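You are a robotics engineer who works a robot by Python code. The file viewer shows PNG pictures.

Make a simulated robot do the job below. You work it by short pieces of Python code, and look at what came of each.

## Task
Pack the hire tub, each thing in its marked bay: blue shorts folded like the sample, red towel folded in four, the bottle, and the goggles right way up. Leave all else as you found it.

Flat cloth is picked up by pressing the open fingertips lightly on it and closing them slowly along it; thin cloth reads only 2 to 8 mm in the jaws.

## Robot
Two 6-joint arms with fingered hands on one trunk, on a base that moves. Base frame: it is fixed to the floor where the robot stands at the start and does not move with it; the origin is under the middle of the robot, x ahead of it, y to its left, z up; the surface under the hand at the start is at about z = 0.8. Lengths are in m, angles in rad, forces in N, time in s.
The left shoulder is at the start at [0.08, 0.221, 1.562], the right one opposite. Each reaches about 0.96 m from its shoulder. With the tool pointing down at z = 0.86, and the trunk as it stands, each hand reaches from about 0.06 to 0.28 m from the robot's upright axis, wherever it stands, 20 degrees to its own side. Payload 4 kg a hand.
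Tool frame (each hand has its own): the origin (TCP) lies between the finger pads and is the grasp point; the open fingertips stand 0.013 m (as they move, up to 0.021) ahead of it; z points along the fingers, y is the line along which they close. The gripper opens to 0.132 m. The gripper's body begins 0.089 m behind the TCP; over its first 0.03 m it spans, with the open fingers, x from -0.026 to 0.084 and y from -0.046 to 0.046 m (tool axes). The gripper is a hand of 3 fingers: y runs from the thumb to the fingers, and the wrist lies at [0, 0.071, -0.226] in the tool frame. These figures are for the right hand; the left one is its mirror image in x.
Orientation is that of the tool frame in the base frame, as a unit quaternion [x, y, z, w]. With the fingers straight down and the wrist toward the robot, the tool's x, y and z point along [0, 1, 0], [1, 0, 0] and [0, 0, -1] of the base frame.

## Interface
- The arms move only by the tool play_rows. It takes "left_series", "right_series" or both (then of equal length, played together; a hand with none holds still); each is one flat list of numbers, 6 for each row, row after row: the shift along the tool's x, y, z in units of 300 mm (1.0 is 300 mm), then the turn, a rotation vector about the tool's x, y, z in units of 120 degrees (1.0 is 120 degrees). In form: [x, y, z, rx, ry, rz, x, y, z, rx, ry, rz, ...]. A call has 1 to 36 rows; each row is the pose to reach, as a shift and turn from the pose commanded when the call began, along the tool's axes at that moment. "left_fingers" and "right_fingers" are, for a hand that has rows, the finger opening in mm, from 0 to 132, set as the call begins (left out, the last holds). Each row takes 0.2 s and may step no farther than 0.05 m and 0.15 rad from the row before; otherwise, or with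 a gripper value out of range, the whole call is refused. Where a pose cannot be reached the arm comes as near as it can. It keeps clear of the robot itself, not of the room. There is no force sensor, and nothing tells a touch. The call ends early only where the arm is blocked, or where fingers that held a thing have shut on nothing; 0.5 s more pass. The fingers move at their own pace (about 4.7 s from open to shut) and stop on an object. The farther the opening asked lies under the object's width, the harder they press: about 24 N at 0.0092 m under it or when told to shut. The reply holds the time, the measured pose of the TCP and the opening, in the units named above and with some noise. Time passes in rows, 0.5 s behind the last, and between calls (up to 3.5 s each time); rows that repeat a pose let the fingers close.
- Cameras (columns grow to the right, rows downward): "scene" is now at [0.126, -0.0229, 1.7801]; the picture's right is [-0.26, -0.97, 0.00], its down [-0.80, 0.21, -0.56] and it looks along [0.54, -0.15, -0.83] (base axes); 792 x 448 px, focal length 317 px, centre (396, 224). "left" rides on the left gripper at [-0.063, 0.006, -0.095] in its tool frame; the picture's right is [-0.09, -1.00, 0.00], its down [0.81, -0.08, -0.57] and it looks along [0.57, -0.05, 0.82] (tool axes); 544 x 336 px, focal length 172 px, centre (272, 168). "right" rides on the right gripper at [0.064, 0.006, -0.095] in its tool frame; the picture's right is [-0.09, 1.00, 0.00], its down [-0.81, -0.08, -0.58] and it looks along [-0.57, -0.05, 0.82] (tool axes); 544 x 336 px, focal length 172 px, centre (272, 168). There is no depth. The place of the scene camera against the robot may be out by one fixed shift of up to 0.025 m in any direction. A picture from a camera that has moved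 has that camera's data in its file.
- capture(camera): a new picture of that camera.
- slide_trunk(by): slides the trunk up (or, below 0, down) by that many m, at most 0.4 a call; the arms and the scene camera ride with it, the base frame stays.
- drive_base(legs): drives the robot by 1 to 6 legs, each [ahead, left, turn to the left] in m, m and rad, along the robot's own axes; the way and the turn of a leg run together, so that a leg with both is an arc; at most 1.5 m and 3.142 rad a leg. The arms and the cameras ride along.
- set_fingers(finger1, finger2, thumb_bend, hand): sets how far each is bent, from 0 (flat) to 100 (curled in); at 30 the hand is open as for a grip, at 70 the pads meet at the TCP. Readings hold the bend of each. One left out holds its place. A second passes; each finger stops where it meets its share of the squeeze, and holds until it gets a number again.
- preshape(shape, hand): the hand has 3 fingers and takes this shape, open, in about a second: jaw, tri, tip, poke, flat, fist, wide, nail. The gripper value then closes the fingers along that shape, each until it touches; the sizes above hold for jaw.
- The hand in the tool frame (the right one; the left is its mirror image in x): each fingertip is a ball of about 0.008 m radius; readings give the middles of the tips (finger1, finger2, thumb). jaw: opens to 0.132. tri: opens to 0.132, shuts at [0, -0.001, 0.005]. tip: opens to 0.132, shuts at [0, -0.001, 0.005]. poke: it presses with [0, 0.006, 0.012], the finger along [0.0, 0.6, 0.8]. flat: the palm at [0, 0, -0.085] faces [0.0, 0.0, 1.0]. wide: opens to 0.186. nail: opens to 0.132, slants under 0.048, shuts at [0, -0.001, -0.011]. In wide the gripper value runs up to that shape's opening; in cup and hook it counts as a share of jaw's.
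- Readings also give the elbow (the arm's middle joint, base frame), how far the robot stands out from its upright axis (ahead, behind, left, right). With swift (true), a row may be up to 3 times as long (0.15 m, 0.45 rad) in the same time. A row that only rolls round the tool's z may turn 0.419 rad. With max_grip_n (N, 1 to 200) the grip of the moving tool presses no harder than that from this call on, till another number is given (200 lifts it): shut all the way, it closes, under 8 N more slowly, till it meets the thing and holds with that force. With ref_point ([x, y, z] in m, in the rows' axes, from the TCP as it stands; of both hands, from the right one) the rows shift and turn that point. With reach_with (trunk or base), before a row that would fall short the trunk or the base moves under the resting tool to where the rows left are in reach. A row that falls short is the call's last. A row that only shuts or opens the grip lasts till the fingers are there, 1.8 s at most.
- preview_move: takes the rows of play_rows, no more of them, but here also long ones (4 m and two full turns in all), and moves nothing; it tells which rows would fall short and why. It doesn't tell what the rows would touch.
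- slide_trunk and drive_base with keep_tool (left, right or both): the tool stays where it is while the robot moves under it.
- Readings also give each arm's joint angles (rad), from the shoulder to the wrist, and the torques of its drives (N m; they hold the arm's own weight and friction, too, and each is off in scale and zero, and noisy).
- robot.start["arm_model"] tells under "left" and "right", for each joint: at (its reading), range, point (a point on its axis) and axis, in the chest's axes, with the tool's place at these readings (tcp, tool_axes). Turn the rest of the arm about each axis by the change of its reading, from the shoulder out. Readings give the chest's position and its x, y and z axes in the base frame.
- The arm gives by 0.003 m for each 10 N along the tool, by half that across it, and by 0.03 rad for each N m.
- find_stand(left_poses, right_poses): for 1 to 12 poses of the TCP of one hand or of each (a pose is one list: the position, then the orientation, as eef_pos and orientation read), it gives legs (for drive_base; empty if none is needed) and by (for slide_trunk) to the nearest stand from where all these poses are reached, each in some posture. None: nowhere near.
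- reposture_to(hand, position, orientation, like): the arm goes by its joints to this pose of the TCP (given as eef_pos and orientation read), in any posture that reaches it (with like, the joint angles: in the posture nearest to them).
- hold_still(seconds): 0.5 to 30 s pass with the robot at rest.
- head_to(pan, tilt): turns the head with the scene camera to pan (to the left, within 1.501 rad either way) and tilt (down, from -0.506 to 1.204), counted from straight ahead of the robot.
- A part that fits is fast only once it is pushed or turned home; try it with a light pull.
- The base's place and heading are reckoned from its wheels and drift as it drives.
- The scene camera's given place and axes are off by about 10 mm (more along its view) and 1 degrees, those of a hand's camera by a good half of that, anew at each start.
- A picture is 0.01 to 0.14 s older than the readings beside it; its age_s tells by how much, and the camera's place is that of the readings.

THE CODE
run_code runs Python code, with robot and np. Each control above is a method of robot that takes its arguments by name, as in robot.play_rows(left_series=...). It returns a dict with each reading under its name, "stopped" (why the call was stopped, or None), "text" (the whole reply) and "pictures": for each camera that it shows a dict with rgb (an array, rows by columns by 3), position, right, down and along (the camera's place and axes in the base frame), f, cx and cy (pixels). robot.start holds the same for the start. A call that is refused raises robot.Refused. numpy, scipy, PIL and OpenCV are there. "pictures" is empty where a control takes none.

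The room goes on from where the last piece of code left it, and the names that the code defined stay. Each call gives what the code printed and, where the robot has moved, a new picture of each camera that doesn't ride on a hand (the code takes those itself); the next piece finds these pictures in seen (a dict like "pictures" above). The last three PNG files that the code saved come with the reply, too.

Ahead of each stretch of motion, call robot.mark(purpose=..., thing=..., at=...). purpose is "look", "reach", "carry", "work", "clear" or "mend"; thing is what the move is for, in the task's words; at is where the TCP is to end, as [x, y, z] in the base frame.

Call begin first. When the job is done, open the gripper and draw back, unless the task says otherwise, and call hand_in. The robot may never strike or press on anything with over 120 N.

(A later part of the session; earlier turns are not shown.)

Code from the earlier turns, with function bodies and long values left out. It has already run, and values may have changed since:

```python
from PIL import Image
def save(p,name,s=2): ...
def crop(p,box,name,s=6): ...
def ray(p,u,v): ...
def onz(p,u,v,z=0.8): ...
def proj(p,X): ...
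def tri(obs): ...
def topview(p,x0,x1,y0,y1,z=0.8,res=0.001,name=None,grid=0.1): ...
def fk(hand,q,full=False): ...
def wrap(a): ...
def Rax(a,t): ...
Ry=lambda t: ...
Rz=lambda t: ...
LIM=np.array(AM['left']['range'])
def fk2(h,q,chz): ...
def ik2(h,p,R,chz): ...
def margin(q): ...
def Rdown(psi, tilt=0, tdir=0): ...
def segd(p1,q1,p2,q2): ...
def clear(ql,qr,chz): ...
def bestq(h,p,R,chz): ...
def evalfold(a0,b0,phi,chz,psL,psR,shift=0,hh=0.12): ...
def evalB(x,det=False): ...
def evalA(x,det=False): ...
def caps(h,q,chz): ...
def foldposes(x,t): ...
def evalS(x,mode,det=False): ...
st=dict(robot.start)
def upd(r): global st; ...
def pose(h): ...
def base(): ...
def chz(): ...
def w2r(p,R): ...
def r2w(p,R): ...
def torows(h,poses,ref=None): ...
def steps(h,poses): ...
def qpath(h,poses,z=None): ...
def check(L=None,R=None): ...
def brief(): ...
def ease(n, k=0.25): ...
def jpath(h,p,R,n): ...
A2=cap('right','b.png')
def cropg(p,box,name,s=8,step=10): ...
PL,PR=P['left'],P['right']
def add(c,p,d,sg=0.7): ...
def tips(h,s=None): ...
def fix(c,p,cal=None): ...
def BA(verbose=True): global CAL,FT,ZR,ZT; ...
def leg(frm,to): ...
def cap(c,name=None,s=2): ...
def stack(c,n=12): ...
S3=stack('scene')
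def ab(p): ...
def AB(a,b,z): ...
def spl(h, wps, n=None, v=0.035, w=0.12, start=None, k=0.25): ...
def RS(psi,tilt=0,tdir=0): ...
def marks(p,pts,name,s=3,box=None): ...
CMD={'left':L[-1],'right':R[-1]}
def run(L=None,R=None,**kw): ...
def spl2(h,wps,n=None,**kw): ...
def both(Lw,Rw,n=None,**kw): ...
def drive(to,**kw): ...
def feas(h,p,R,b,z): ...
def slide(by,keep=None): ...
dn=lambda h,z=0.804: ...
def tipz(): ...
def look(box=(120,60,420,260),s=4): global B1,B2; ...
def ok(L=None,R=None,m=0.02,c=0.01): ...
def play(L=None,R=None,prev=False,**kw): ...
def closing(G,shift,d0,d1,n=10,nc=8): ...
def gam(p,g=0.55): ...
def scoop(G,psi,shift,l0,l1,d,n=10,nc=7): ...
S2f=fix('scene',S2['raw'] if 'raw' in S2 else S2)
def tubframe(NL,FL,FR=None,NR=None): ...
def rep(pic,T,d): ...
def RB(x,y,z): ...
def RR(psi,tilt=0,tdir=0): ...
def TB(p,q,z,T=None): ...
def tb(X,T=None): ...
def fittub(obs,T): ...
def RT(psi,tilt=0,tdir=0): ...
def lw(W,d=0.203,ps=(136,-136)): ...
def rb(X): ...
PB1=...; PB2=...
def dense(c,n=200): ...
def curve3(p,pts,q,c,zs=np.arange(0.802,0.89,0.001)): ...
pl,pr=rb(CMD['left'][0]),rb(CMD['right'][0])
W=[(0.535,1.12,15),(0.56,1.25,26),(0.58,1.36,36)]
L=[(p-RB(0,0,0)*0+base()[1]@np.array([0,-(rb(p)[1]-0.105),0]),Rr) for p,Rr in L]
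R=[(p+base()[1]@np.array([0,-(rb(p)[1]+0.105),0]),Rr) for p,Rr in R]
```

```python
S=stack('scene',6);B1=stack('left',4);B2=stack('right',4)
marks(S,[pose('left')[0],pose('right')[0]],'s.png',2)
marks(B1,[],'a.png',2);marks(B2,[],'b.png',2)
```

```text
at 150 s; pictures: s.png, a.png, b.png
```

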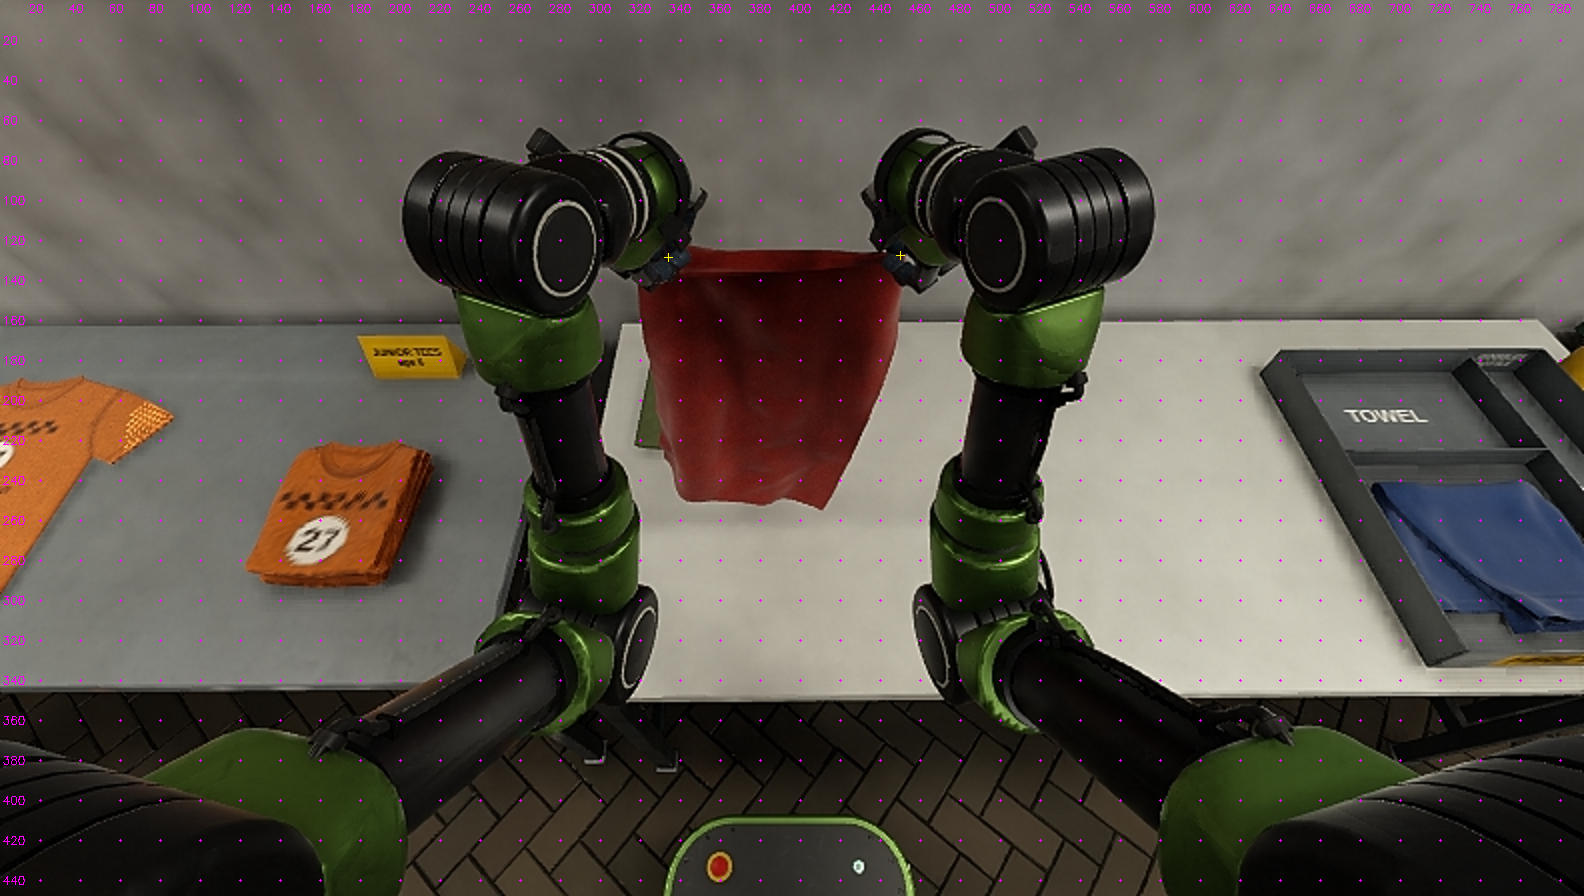

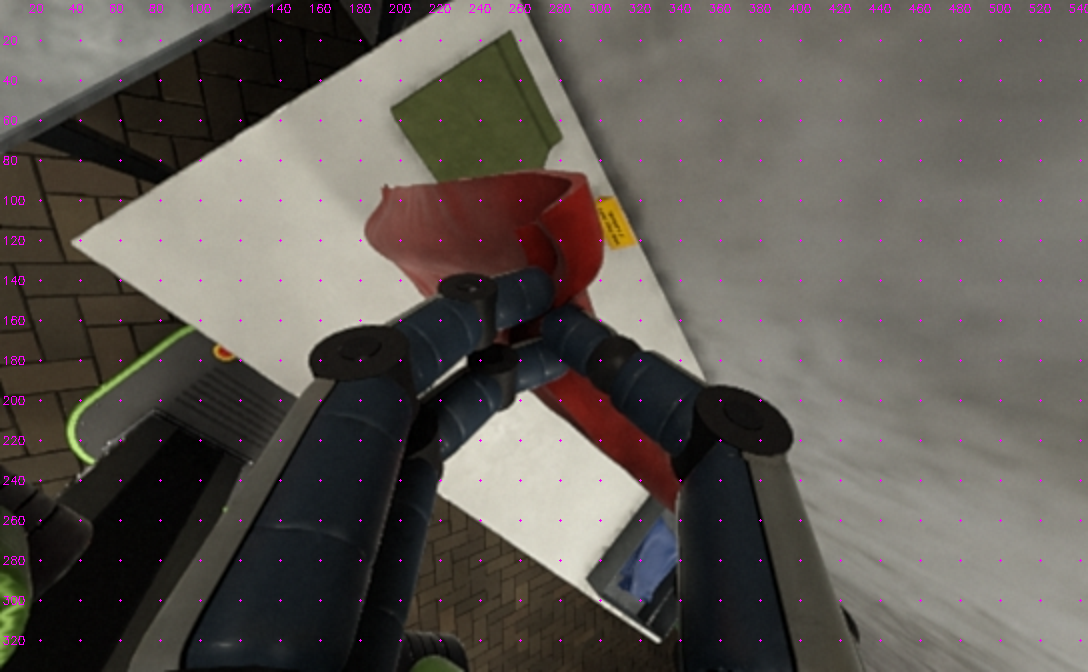

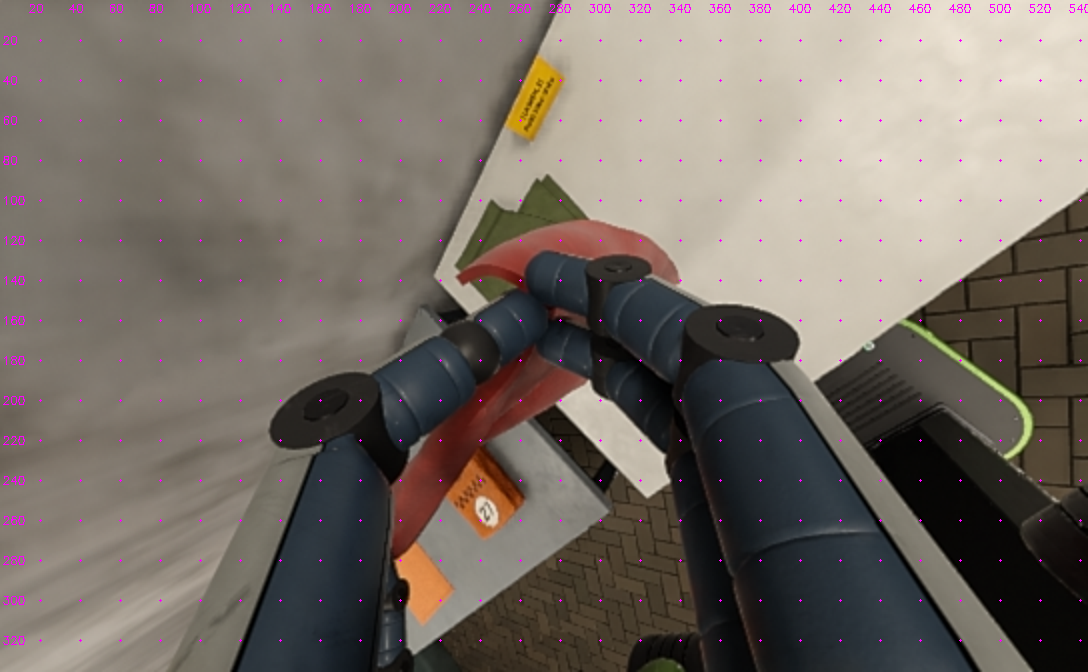

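```python
cropg(gam(S),(305,115,465,265),'s.png',7,10)
cropg(gam(B1),(170,70,320,200),'a.png',7,10)
cropg(gam(B2),(215,90,355,200),'b.png',7,10)
for o in [[(S,329,231),(B1,192.5,93)],[(S,330,226),(B1,192.5,93)],[(S,340,249),(B1,182,114)],[(S,411,254),(B2,339,140)]]:
    X,r=tri(o);print(rb(X).round(3),r)
for u,v in [(411,254),(382,252),(342,250),(329,231)]:
    o,d=ray(S,u,v);o2,_=w2r(o,np.eye(3));d2=base()[1].T@d
    print(u,v,[(o2+d2*(x-o2[0])/d2[0]).round(3) for x in (0.55,0.58,0.61)])
```

```text
[0.647 0.187 0.935] [array([ 2. , -0.7]), array([-2.4, -1.5])]
[0.643 0.182 0.965] [array([ 0.8, -0.3]), array([-1. , -0.7])]
[0.595 0.158 0.914] [array([-0., -0.]), array([ 0., -0.])]
[ 0.597 -0.056  0.877] [array([0.7, 0.3]), array([-0.8,  0.4])]
411 254 [array([ 0.55 , -0.049,  0.963]), array([ 0.58 , -0.052,  0.91 ]), array([ 0.61 , -0.055,  0.857])]
382 252 [array([0.55 , 0.031, 0.974]), array([0.58 , 0.033, 0.922]), array([0.61 , 0.036, 0.87 ])]
342 250 [array([0.55 , 0.138, 0.985]), array([0.58 , 0.148, 0.933]), array([0.61 , 0.158, 0.882])]
329 231 [array([0.55 , 0.157, 1.077]), array([0.58 , 0.168, 1.032]), array([0.61 , 0.18 , 0.987])]
at 150 s; pictures: s.png, a.png, b.png
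```

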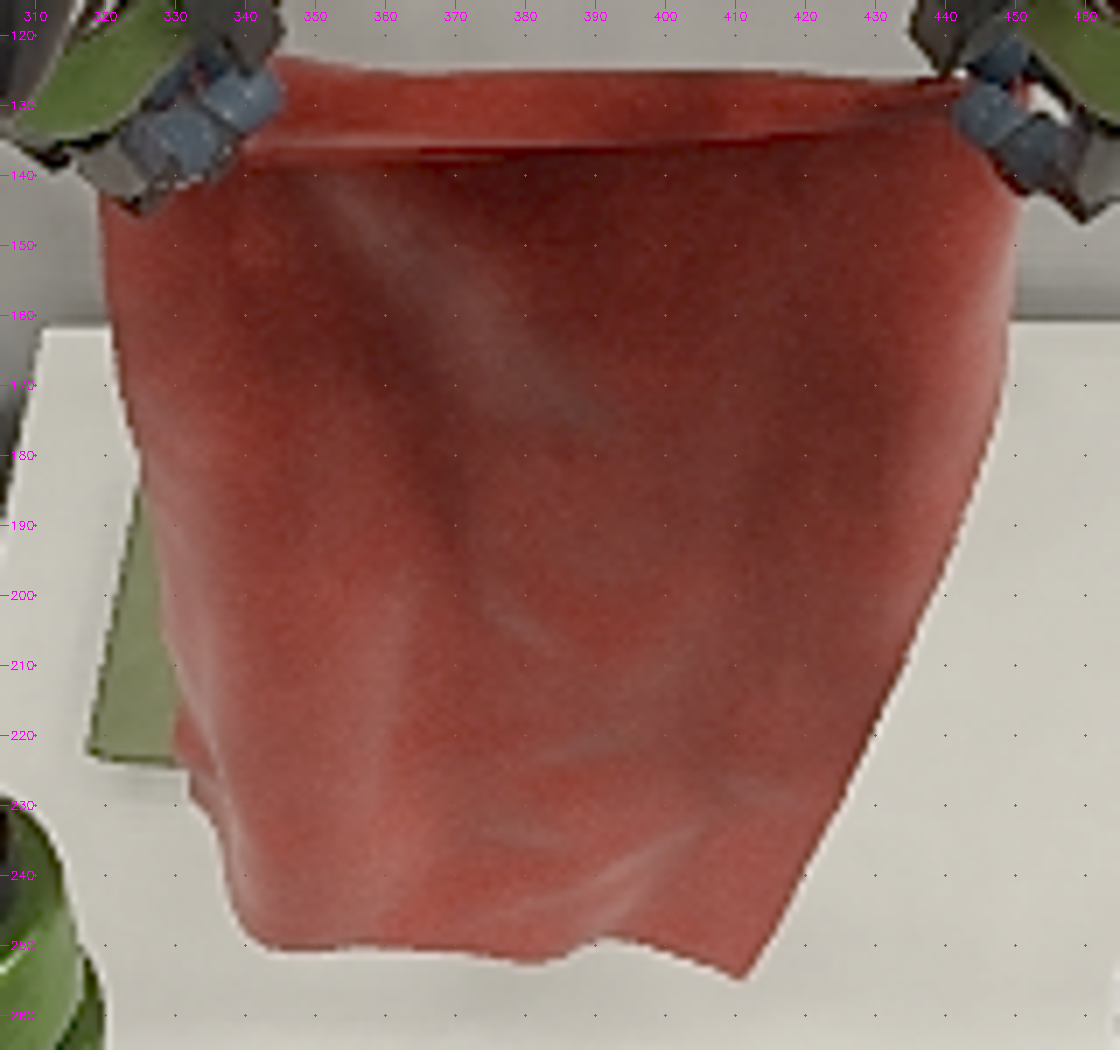

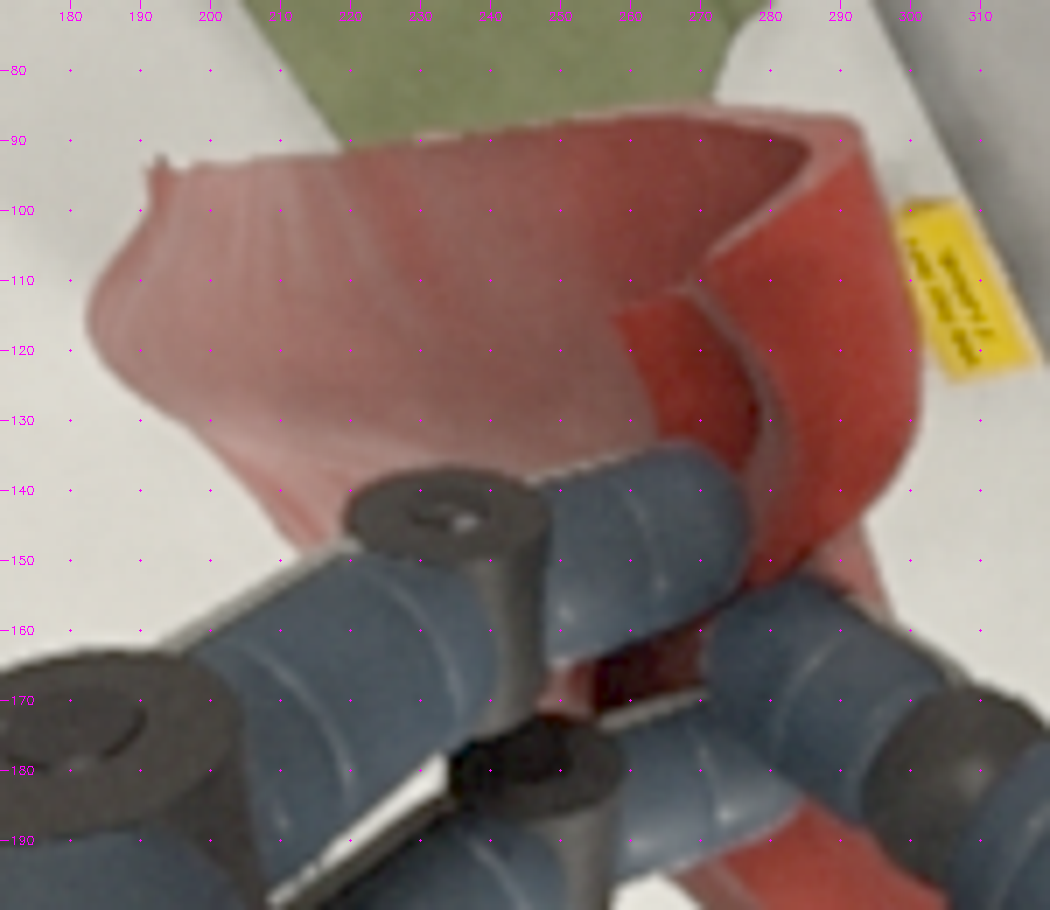

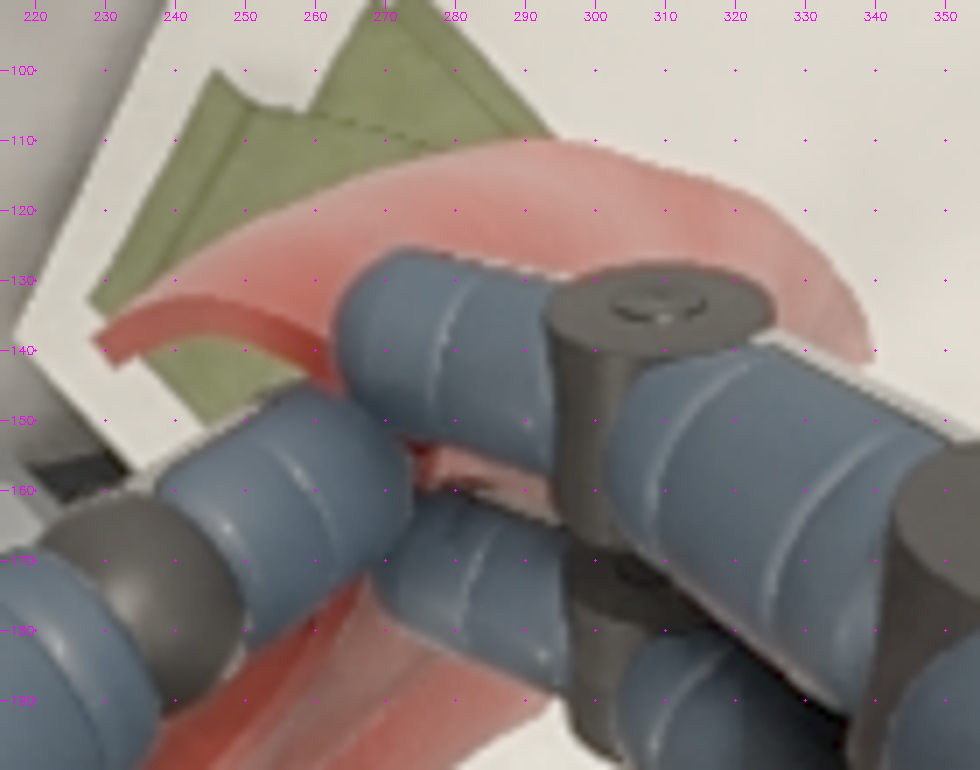

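```python
marks(gam(B1,0.45),[],'a.png',5,(0,140,280,336));marks(gam(B2,0.45),[],'b.png',5,(300,140,544,336))
print({k:v for k,v in st.items() if k not in ('text','pictures')})
for u,v in [(315,350),(450,349.5),(560,347.5),(760,345),(311,162),(600,160.5),(767,160)]:
    print(u,v,rb(onz(S,u,v,0.802)).round(3))
print('tub',rb(onz(S,714,333,0.866)).round(3),rb(onz(S,640,175,0.866)).round(3), rb(TB(0,0,0.866)).round(3), rb(TB(0.56,0,0.866)).round(3))
print(LIM)
```

```text
{'stopped': None, 'time_s': 147.6, 'left_eef_pos': [0.6841, 1.5491, 1.3598], 'left_orientation': [-0.383, 0.872, -0.147, 0.268], 'left_gripper_width': 0.0016, 'left_shape': 'jaw', 'left_bend': [72.0, 76.0, 67.0], 'left_fingertips': [[-0.0119, 0.0031, 0.0058], [0.0117, -0.0049, 0.0022], [0.0, -0.0098, 0.0007]], 'left_joint angles': [-0.229, 0.508, 0.0, 2.424, 0.18, -1.693, 2.716], 'left_joint torques': [1.37, 13.92, -0.9, 2.15, -0.2, 0.97, -0.17], 'left_elbow': [0.405, 1.643, 1.185], 'right_eef_pos': [0.6671, 1.3433, 1.3608], 'right_orientation': [0.83, -0.466, 0.281, -0.123], 'right_gripper_width': 0.0, 'right_shape': 'jaw', 'right_bend': [72.0, 72.0, 69.0], 'right_fingertips': [[0.0112, 0.0035, 0.0055], [-0.0115, 0.0039, 0.0042], [-0.0003, -0.0078, 0.0023]], 'right_joint angles': [-0.239, 0.513, 0.0, 2.412, 0.173, -1.682, 2.723], 'right_joint torques': [-1.18, 14.63, -0.57, 5.06, -0.59, 1.28, -0.22], 'right_elbow': [0.373, 1.303, 1.186], "left joints allow a turn about the tool's z of": [0.698, -0.349], "right joints allow a turn about the tool's z of": [0.349, -0.698], 'trunk travel left (down, up)': [-0.747, 0.093], 'robot x, y, heading': [0.097, 1.501, -0.094], 'stands out': [0.6, 0.29, 0.31, 0.31], 'chest position': [0.1035, 1.4991, 1.4941], 'chest axes': [[0.9953, -0.0972, -0.0027], [0.0972, 0.9953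, 0.0], [0.0027, -0.0002, 1.0]], 'head pan, tilt': [0.0, 0.948]}
315 350 [0.336 0.217 0.802]
450 349.5 [ 0.338 -0.158  0.802]
560 347.5 [ 0.343 -0.466  0.802]
760 345 [ 0.35  -1.031  0.802]
311 162 [1.073 0.341 0.802]
600 160.5 [ 1.085 -0.851  0.802]
767 160 [ 1.089 -1.547  0.802]
tub [ 0.365 -0.857  0.866] [ 0.942 -0.913  0.866] [ 0.389 -0.931  0.866] [ 0.949 -0.923  0.866]
[[-1.8675  1.8675]
 [-1.1519  2.1642]
 [ 0.      0.    ]
 [ 0.0349  2.5656]
 [-2.8623  2.8623]
 [-2.0071  2.0071]
 [-3.002   3.002 ]]
at 150 s; pictures: a.png, b.png
```

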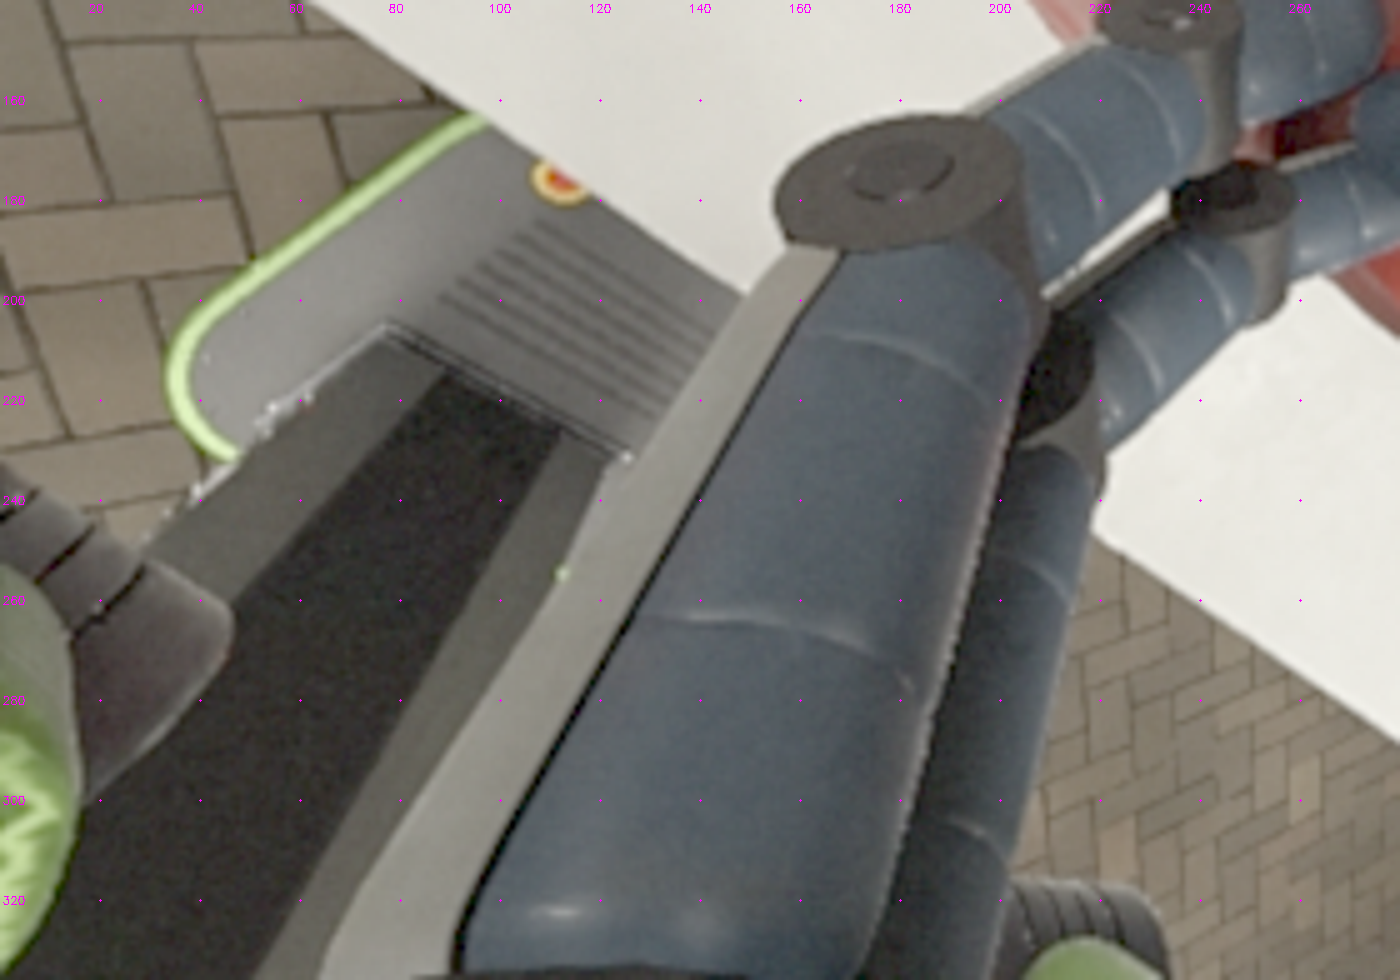

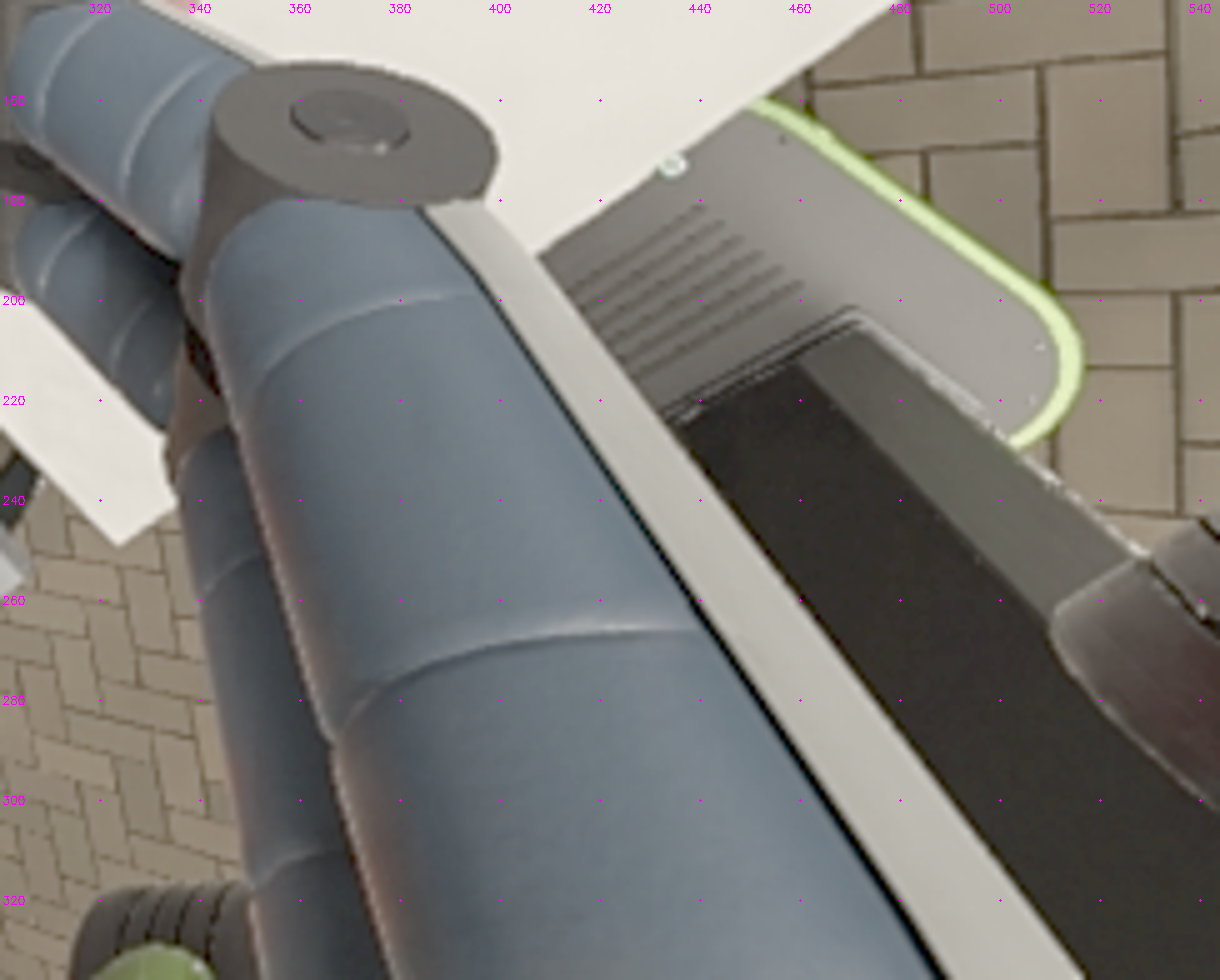

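```python
print(rb(onz(B1,77,206,0.27)).round(3),rb(onz(B1,126,232,0.27)).round(3),rb(onz(B2,471,203,0.27)).round(3))
print(rb(tri([(B1,77,206),(B1,77,206)])[0]) if 0 else '')
for cz in (1.28,1.34,1.40):
    print('chz',cz)
    for z in (1.26,1.2,1.1,1.02,0.92,0.83):
        s='z %.2f '%z
        for x in (0.36,0.42,0.48,0.54,0.6,0.66,0.72,0.78,0.84):
            okt=[t for t in range(-30,61,5) if min(bestq('left',np.array([x,0.105+0.05,z]),Rdown(143,t,0),cz)[1],bestq('right',np.array([x,-0.105+0.05,z]),Rdown(-143,t,0),cz)[1])>0.06]
            s+=' %.2f:%9s'%(x,'%d..%d'%(okt[0],okt[-1]) if okt else '-')
        print(s)
```

```text
[-0.059  0.117  0.27 ] [-0.057 -0.145  0.27 ] [-0.049 -0.128  0.27 ]

chz 1.28
z 1.26  0.36:        - 0.42:        - 0.48:        - 0.54:        - 0.60:   35..60 0.66:   25..60 0.72:    5..60 0.78:   -5..60 0.84:   10..60
z 1.20  0.36:        - 0.42:        - 0.48:        - 0.54:        - 0.60:   30..55 0.66:   15..60 0.72:   -5..60 0.78:  -10..60 0.84:    5..60
z 1.10  0.36:        - 0.42:        - 0.48:        - 0.54:   20..30 0.60:   15..60 0.66:    0..60 0.72:  -30..60 0.78:  -15..60 0.84:    0..60
z 1.02  0.36:        - 0.42:        - 0.48:   10..10 0.54:    5..60 0.60:    0..60 0.66:  -15..60 0.72:  -30..60 0.78:  -15..60 0.84:    0..60
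z 0.92  0.36:        - 0.42:   55..60 0.48:    0..45 0.54:  -10..60 0.60:  -20..60 0.66:  -30..60 0.72:  -25..60 0.78:  -10..60 0.84:    5..60
z 0.83  0.36:   35..50 0.42:    5..60 0.48:  -10..60 0.54:  -25..60 0.60:  -30..60 0.66:  -30..60 0.72:  -20..60 0.78:   -5..60 0.84:   10..60
chz 1.34
z 1.26  0.36:        - 0.42:        - 0.48:        - 0.54:        - 0.60:   30..55 0.66:   15..60 0.72:   -5..60 0.78:  -10..60 0.84:    5..60
z 1.20  0.36:        - 0.42:        - 0.48:        - 0.54:   30..30 0.60:   20..60 0.66:   10..60 0.72:  -25..60 0.78:  -10..60 0.84:    5..60
z 1.10  0.36:        - 0.42:        - 0.48:        - 0.54:   10..30 0.60:    0..60 0.66:  -10..60 0.72:  -30..60 0.78:  -15..60 0.84:    0..60
z 1.02  0.36:        - 0.42:        - 0.48:    5..20 0.54:    0..60 0.60:  -15..60 0.66:  -30..60 0.72:  -25..60 0.78:  -10..60 0.84:    5..60
z 0.92  0.36:   40..55 0.42:   10..60 0.48:   -5..60 0.54:  -20..60 0.60:  -30..60 0.66:  -30..60 0.72:  -20..60 0.78:   -5..60 0.84:   10..60
z 0.83  0.36:   30..50 0.42:  -10..60 0.48:  -30..60 0.54:  -30..60 0.60:  -30..55 0.66:  -30..60 0.72:  -15..60 0.78:    0..60 0.84:   20..60
chz 1.4
z 1.26  0.36:        - 0.42:        - 0.48:        - 0.54:   30..30 0.60:   20..60 0.66:   10..60 0.72:  -25..60 0.78:  -10..60 0.84:    5..60
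z 1.20  0.36:        - 0.42:        - 0.48:        - 0.54:   20..30 0.60:   10..60 0.66:   -5..60 0.72:  -30..60 0.78:  -15..60 0.84:    0..60
z 1.10  0.36:        - 0.42:        - 0.48:   10..15 0.54:    0..60 0.60:  -10..60 0.66:  -30..60 0.72:  -25..60 0.78:  -15..60 0.84:    5..60
z 1.02  0.36:   55..55 0.42:   50..60 0.48:    0..60 0.54:  -10..55 0.60:  -25..60 0.66:  -30..60 0.72:  -25..60 0.78:  -10..60 0.84:    5..60
z 0.92  0.36:   30..50 0.42:   -5..60 0.48:  -20..60 0.54:  -30..60 0.60:  -30..55 0.66:  -30..60 0.72:  -15..60 0.78:    0..60 0.84:   15..60
z 0.83  0.36:   25..45 0.42:  -30..60 0.48:  -30..60 0.54:  -30..50 0.60:  -30..50 0.66:  -20..50 0.72:   -5..55 0.78:   10..55 0.84:        -
at 150 s; pictures: none, as the robot has not moved
```

```python
topview(B1,-1.4,0.6,0.3,2.7,z=0,res=0.003,name='a.png',grid=0.2)
topview(B2,-1.4,0.6,0.3,2.7,z=0,res=0.003,name='b.png',grid=0.2)
pics=[(k,v) for k,v in globals().items() if isinstance(v,dict) and 'rgb' in v and 'along' in v]
for k,v in pics: print(k,v['rgb'].shape[:2],np.round(v['position'],2),np.round(v['along'],2))
```

```text
S1 (448, 792) [0.1  0.08 1.79] [ 0.41  0.52 -0.75]
S0 (448, 792) [ 0.13 -0.02  1.78] [ 0.54 -0.15 -0.83]
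A1 (336, 544) [0.38 0.63 1.25] [ 0.01 -0.48 -0.88]
A2 (336, 544) [ 0.54 -0.47  1.25] [-0.17  0.46 -0.87]
S2 (448, 792) [0.1  0.08 1.79] [ 0.41  0.52 -0.75]
PL (336, 544) [0.45 0.53 1.07] [-0.05  0.57 -0.82]
PR (336, 544) [ 0.62 -0.24  1.07] [-0.05 -0.57 -0.82]
S3 (448, 792) [0.27 0.81 1.8 ] [ 0.58  0.24 -0.78]
S4 (448, 792) [0.27 0.81 1.64] [ 0.58  0.24 -0.78]
B1 (336, 544) [0.66 1.6  1.46] [ 0.18 -0.51 -0.84]
B2 (336, 544) [0.63 1.3  1.45] [ 0.28  0.47 -0.84]
S5 (448, 792) [0.27 0.81 1.64] [ 0.58  0.24 -0.78]
S6 (448, 792) [0.27 0.81 1.64] [ 0.58  0.24 -0.78]
S7 (448, 792) [0.27 0.81 1.64] [ 0.58  0.24 -0.78]
S8 (448, 792) [0.3  1.03 1.64] [ 0.58  0.24 -0.78]
S9 (448, 792) [0.3  1.03 1.64] [ 0.58  0.24 -0.78]
S10 (448, 792) [0.29 1.06 1.56] [ 0.57 -0.07 -0.82]
S11 (448, 792) [0.29 1.06 1.51] [ 0.57 -0.07 -0.82]
S12 (448, 792) [0.29 1.06 1.51] [ 0.57 -0.07 -0.82]
S0f (448, 792) [ 0.11 -0.03  1.79] [ 0.53 -0.14 -0.84]
S2f (448, 792) [0.08 0.08 1.8 ] [ 0.4   0.51 -0.76]
S13 (448, 792) [0.29 1.06 1.66] [ 0.57 -0.07 -0.82]
S14 (448, 792) [0.11 0.35 1.66] [ 0.57 -0.05 -0.82]
S15 (448, 792) [0.11 0.35 1.73] [ 0.57 -0.05 -0.82]
S16 (448, 792) [0.21 1.48 1.73] [ 0.57 -0.06 -0.82]
PB1 (336, 544) [0.69 1.76 1.12] [-0.33 -0.41 -0.85]
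PB2 (336, 544) [0.63 1.17 1.15] [-0.26  0.47 -0.84]
S17 (448, 792) [0.21 1.48 1.73] [ 0.57 -0.06 -0.82]
S18 (448, 792) [0.21 1.48 1.73] [ 0.57 -0.06 -0.82]
S (448, 792) [0.21 1.48 1.73] [ 0.57 -0.06 -0.82]
at 150 s; pictures: a.png, b.png
```

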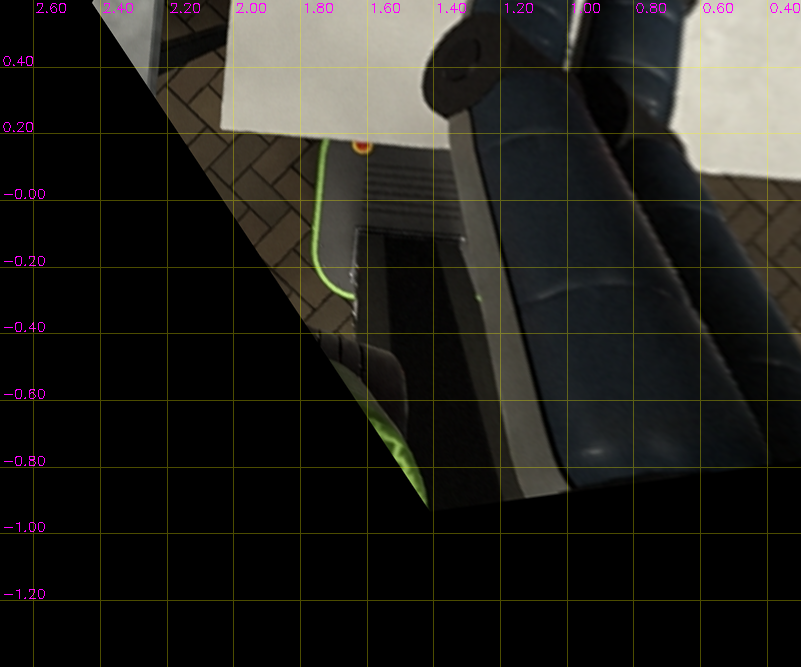

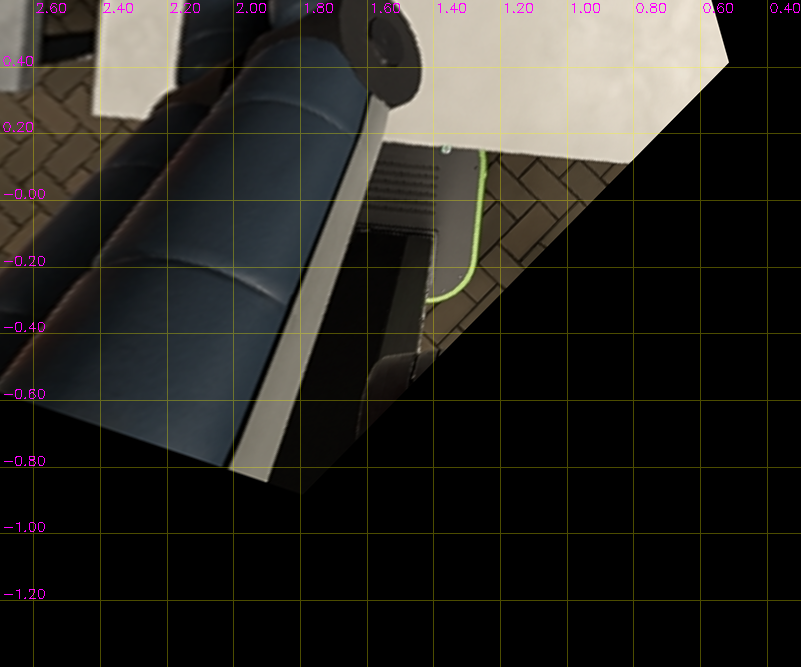

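```python
ims=[topview(p,-1.4,0.6,0.3,2.7,z=0,res=0.005,name='t.png',grid=0.4) is None or np.array(Image.open('t.png')) for p in (PL,PB1,PB2,S2f,S3,A2)]
Image.fromarray(np.vstack([np.hstack(ims[:3]),np.hstack(ims[3:])])).save('a.png')
Image.fromarray(np.vstack([np.hstack([PL['rgb'],PB1['rgb']]),np.hstack([PB2['rgb'],A2['rgb']])])).save('b.png')
save(S2f,'s.png',2)
```

```text
at 150 s; pictures: a.png, b.png, s.png
```

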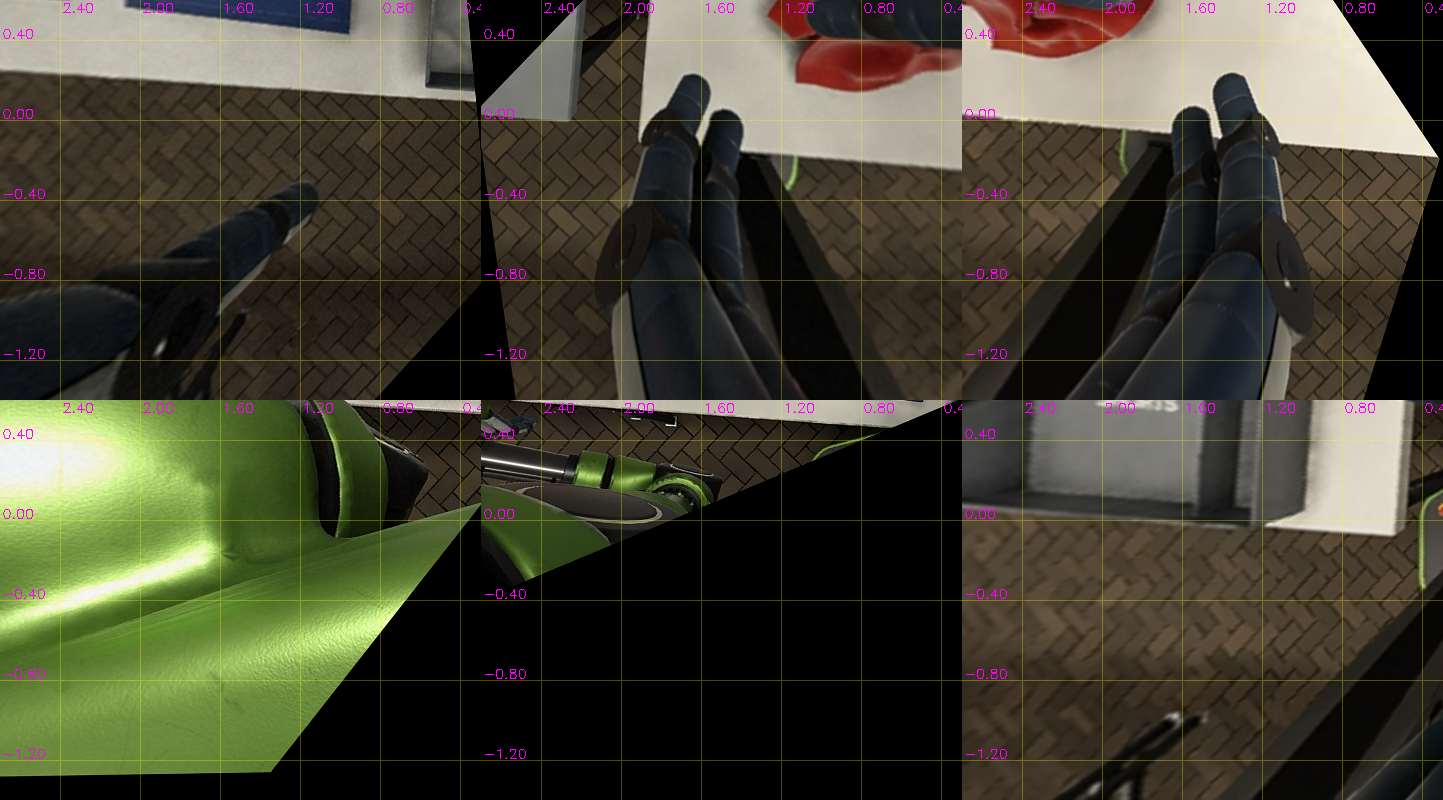

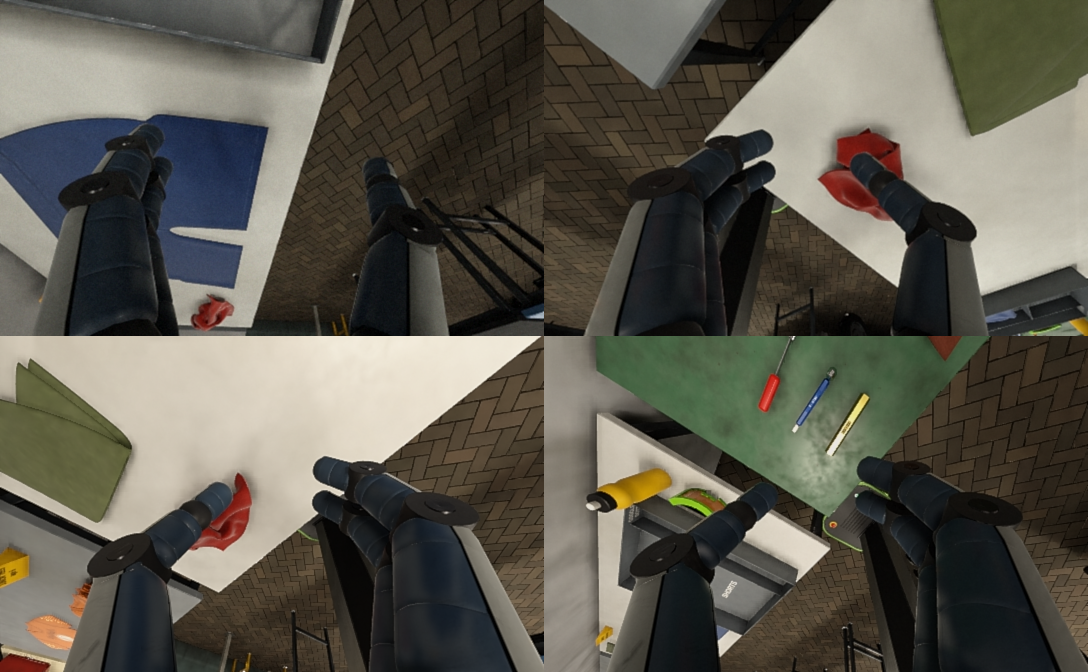

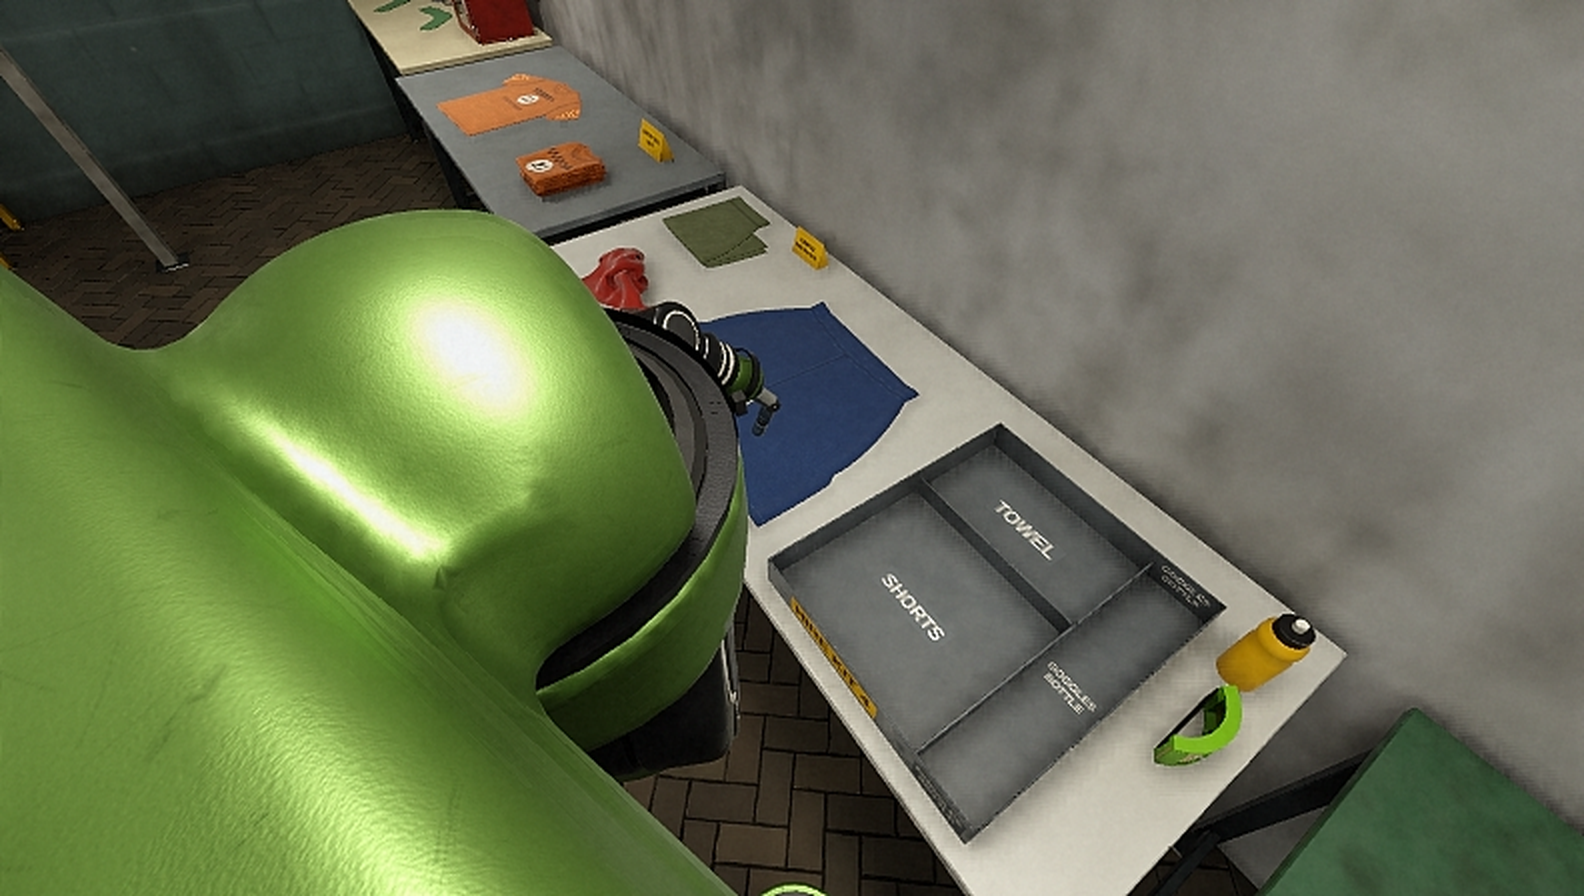

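```python
o,Rb=base();TFo=RB(0.337,0,0);TFh=st['robot x, y, heading'][2]+0.011
def TF(X,Y,z=0): return TFo+Rz(TFh)@np.array([X,Y,z])
def tf(P): return Rz(-TFh)@(P-TFo)
def stand(X,Y,th): p=TF(X,Y);return [p[0],p[1],TFh+np.radians(th)]
cz=1.494
for x,z in [(0.58,1.3),(0.58,1.2),(0.58,1.17),(0.68,1.08),(0.78,1.0),(0.80,1.0),(0.68,1.0),(0.58,0.93),(0.46,0.83),(0.40,0.83)]:
    okt=[t for t in range(-30,61,5) if min(bestq('left',np.array([x,0.105,z]),Rdown(143,t,0),cz)[1],bestq('right',np.array([x,-0.105,z]),Rdown(-143,t,0),cz)[1])>0.08]
    print(x,z,'%d..%d'%(okt[0],okt[-1]) if okt else '-')
s0=stand(-0.63,0.275,-40);s1=stand(-0.16,-0.12,-40);print(s0,s1,leg(st['robot x, y, heading'],s0),leg(s0,s1))
```

```text
0.58 1.3 15..60
0.58 1.2 -5..60
0.58 1.17 -15..60
0.68 1.08 -30..60
0.78 1.0 0..60
0.8 1.0 5..60
0.68 1.0 -25..60
0.58 0.93 -30..60
0.46 0.83 -30..35
0.4 0.83 -30..60
[np.float64(-0.17252017839474942), np.float64(1.7956519197385061), np.float64(-0.7811317007977318)] [np.float64(0.2631144654642614), np.float64(1.3630464908892685), np.float64(-0.7811317007977318)] [-0.3763423206275178, 0.15573181097316993, -0.6871317007977318] [0.6139419940921027, -0.00047737847932286556, 0.0]
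at 150 s; pictures: none, as the robot has not moved
```

```python
o_=np.array([s0[0],s0[1],0])+Rz(s0[2])@np.array([0.58,0,1.36])
robot.mark(purpose='carry',thing='red towel',at=o_.round(3).tolist())
drive(s0)
L,R=both([(RB(0.58,0.104,1.165),RR(143,20,0))],[(RB(0.58,-0.104,1.19),RR(-143,20,0))],n=9)
if ok(L,R,m=0.05):
    robot.mark(purpose='carry',thing='red towel',at=L[-1][0].round(3).tolist())
    run(L,R);brief()
S=stack('scene',4);B1=cap('left');B2=cap('right')
marks(S,[TF(0,y,0.802) for y in np.arange(-1,0.4,0.1)],'s.png',2);marks(B1,[],'a.png',2);marks(B2,[],'b.png',2)
```

```text
left [0.3089 1.4688 1.3602] psi 91.8 z [ 0.419 -0.413 -0.808] w 0.0017 q [-0.229, 0.503, 0.0, 2.428, 0.178, -1.688, 2.714] tq [1.8, 14.38, -0.89, 1.46, -0.06, 0.96, -0.21]
right [0.1648 1.3209 1.3615] psi 177.8 z [ 0.414 -0.414 -0.811] w 0.0 q [-0.239, 0.513, 0.0, 2.412, 0.173, -1.682, 2.723] tq [-0.16, 14.03, -0.32, 5.22, -0.47, 1.24, -0.21]
t 152.6 base [-0.1711, 1.8062, -0.786] chz 1.4942 stopped None
[array([-4.2, -1.2,  0.2]), array([ 0.3, -0.7,  1.5])]
left n 9 step [0.025 0.036] min margin 0.17 at 0 max dq 0.05 end q [-0.2   0.21  0.    2.18  0.24 -1.41  2.7 ]
right n 9 step [0.022 0.036] min margin 0.17 at 0 max dq 0.04 end q [-0.2   0.26  0.    2.2   0.24 -1.49  2.72]
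clearance 0.109 at 5
every row is in reach
left [0.3094 1.467  1.1641] psi 96.4 z [ 0.246 -0.239 -0.939] w 0.0017 q [-0.201, 0.192, 0.0, 2.199, 0.229, -1.415, 2.704] tq [1.41, 11.28, -0.81, 4.61, -0.14, 0.75, -0.15]
right [0.1661 1.3208 1.1906] psi 173.6 z [ 0.238 -0.237 -0.942] w 0.0 q [-0.211, 0.258, 0.0, 2.211, 0.227, -1.496, 2.728] tq [-1.01, 11.62, -0.36, 7.97, -0.43, 1.15, -0.23]
t 155.0 base [-0.171, 1.8062, -0.786] chz 1.4942 stopped None
left meas-cmd mm [-3.  -2.3 -0.9] rot [ 0.002 -0.004  0.004]
right meas-cmd mm [ 0.9 -1.5  0.6] rot [ 0.005  0.004 -0.   ]
left [0.3094 1.467  1.1641] psi 96.4 z [ 0.246 -0.239 -0.939] w 0.0017 q [-0.201, 0.192, 0.0, 2.199, 0.229, -1.415, 2.704] tq [1.41, 11.28, -0.81, 4.61, -0.14, 0.75, -0.15]
right [0.1661 1.3208 1.1906] psi 173.6 z [ 0.238 -0.237 -0.942] w 0.0 q [-0.211, 0.258, 0.0, 2.211, 0.227, -1.496, 2.728] tq [-1.01, 11.62, -0.36, 7.97, -0.43, 1.15, -0.23]
t 155.0 base [-0.171, 1.8062, -0.786] chz 1.4942 stopped None
at 156 s; pictures: scene, s.png, a.png, b.png
```

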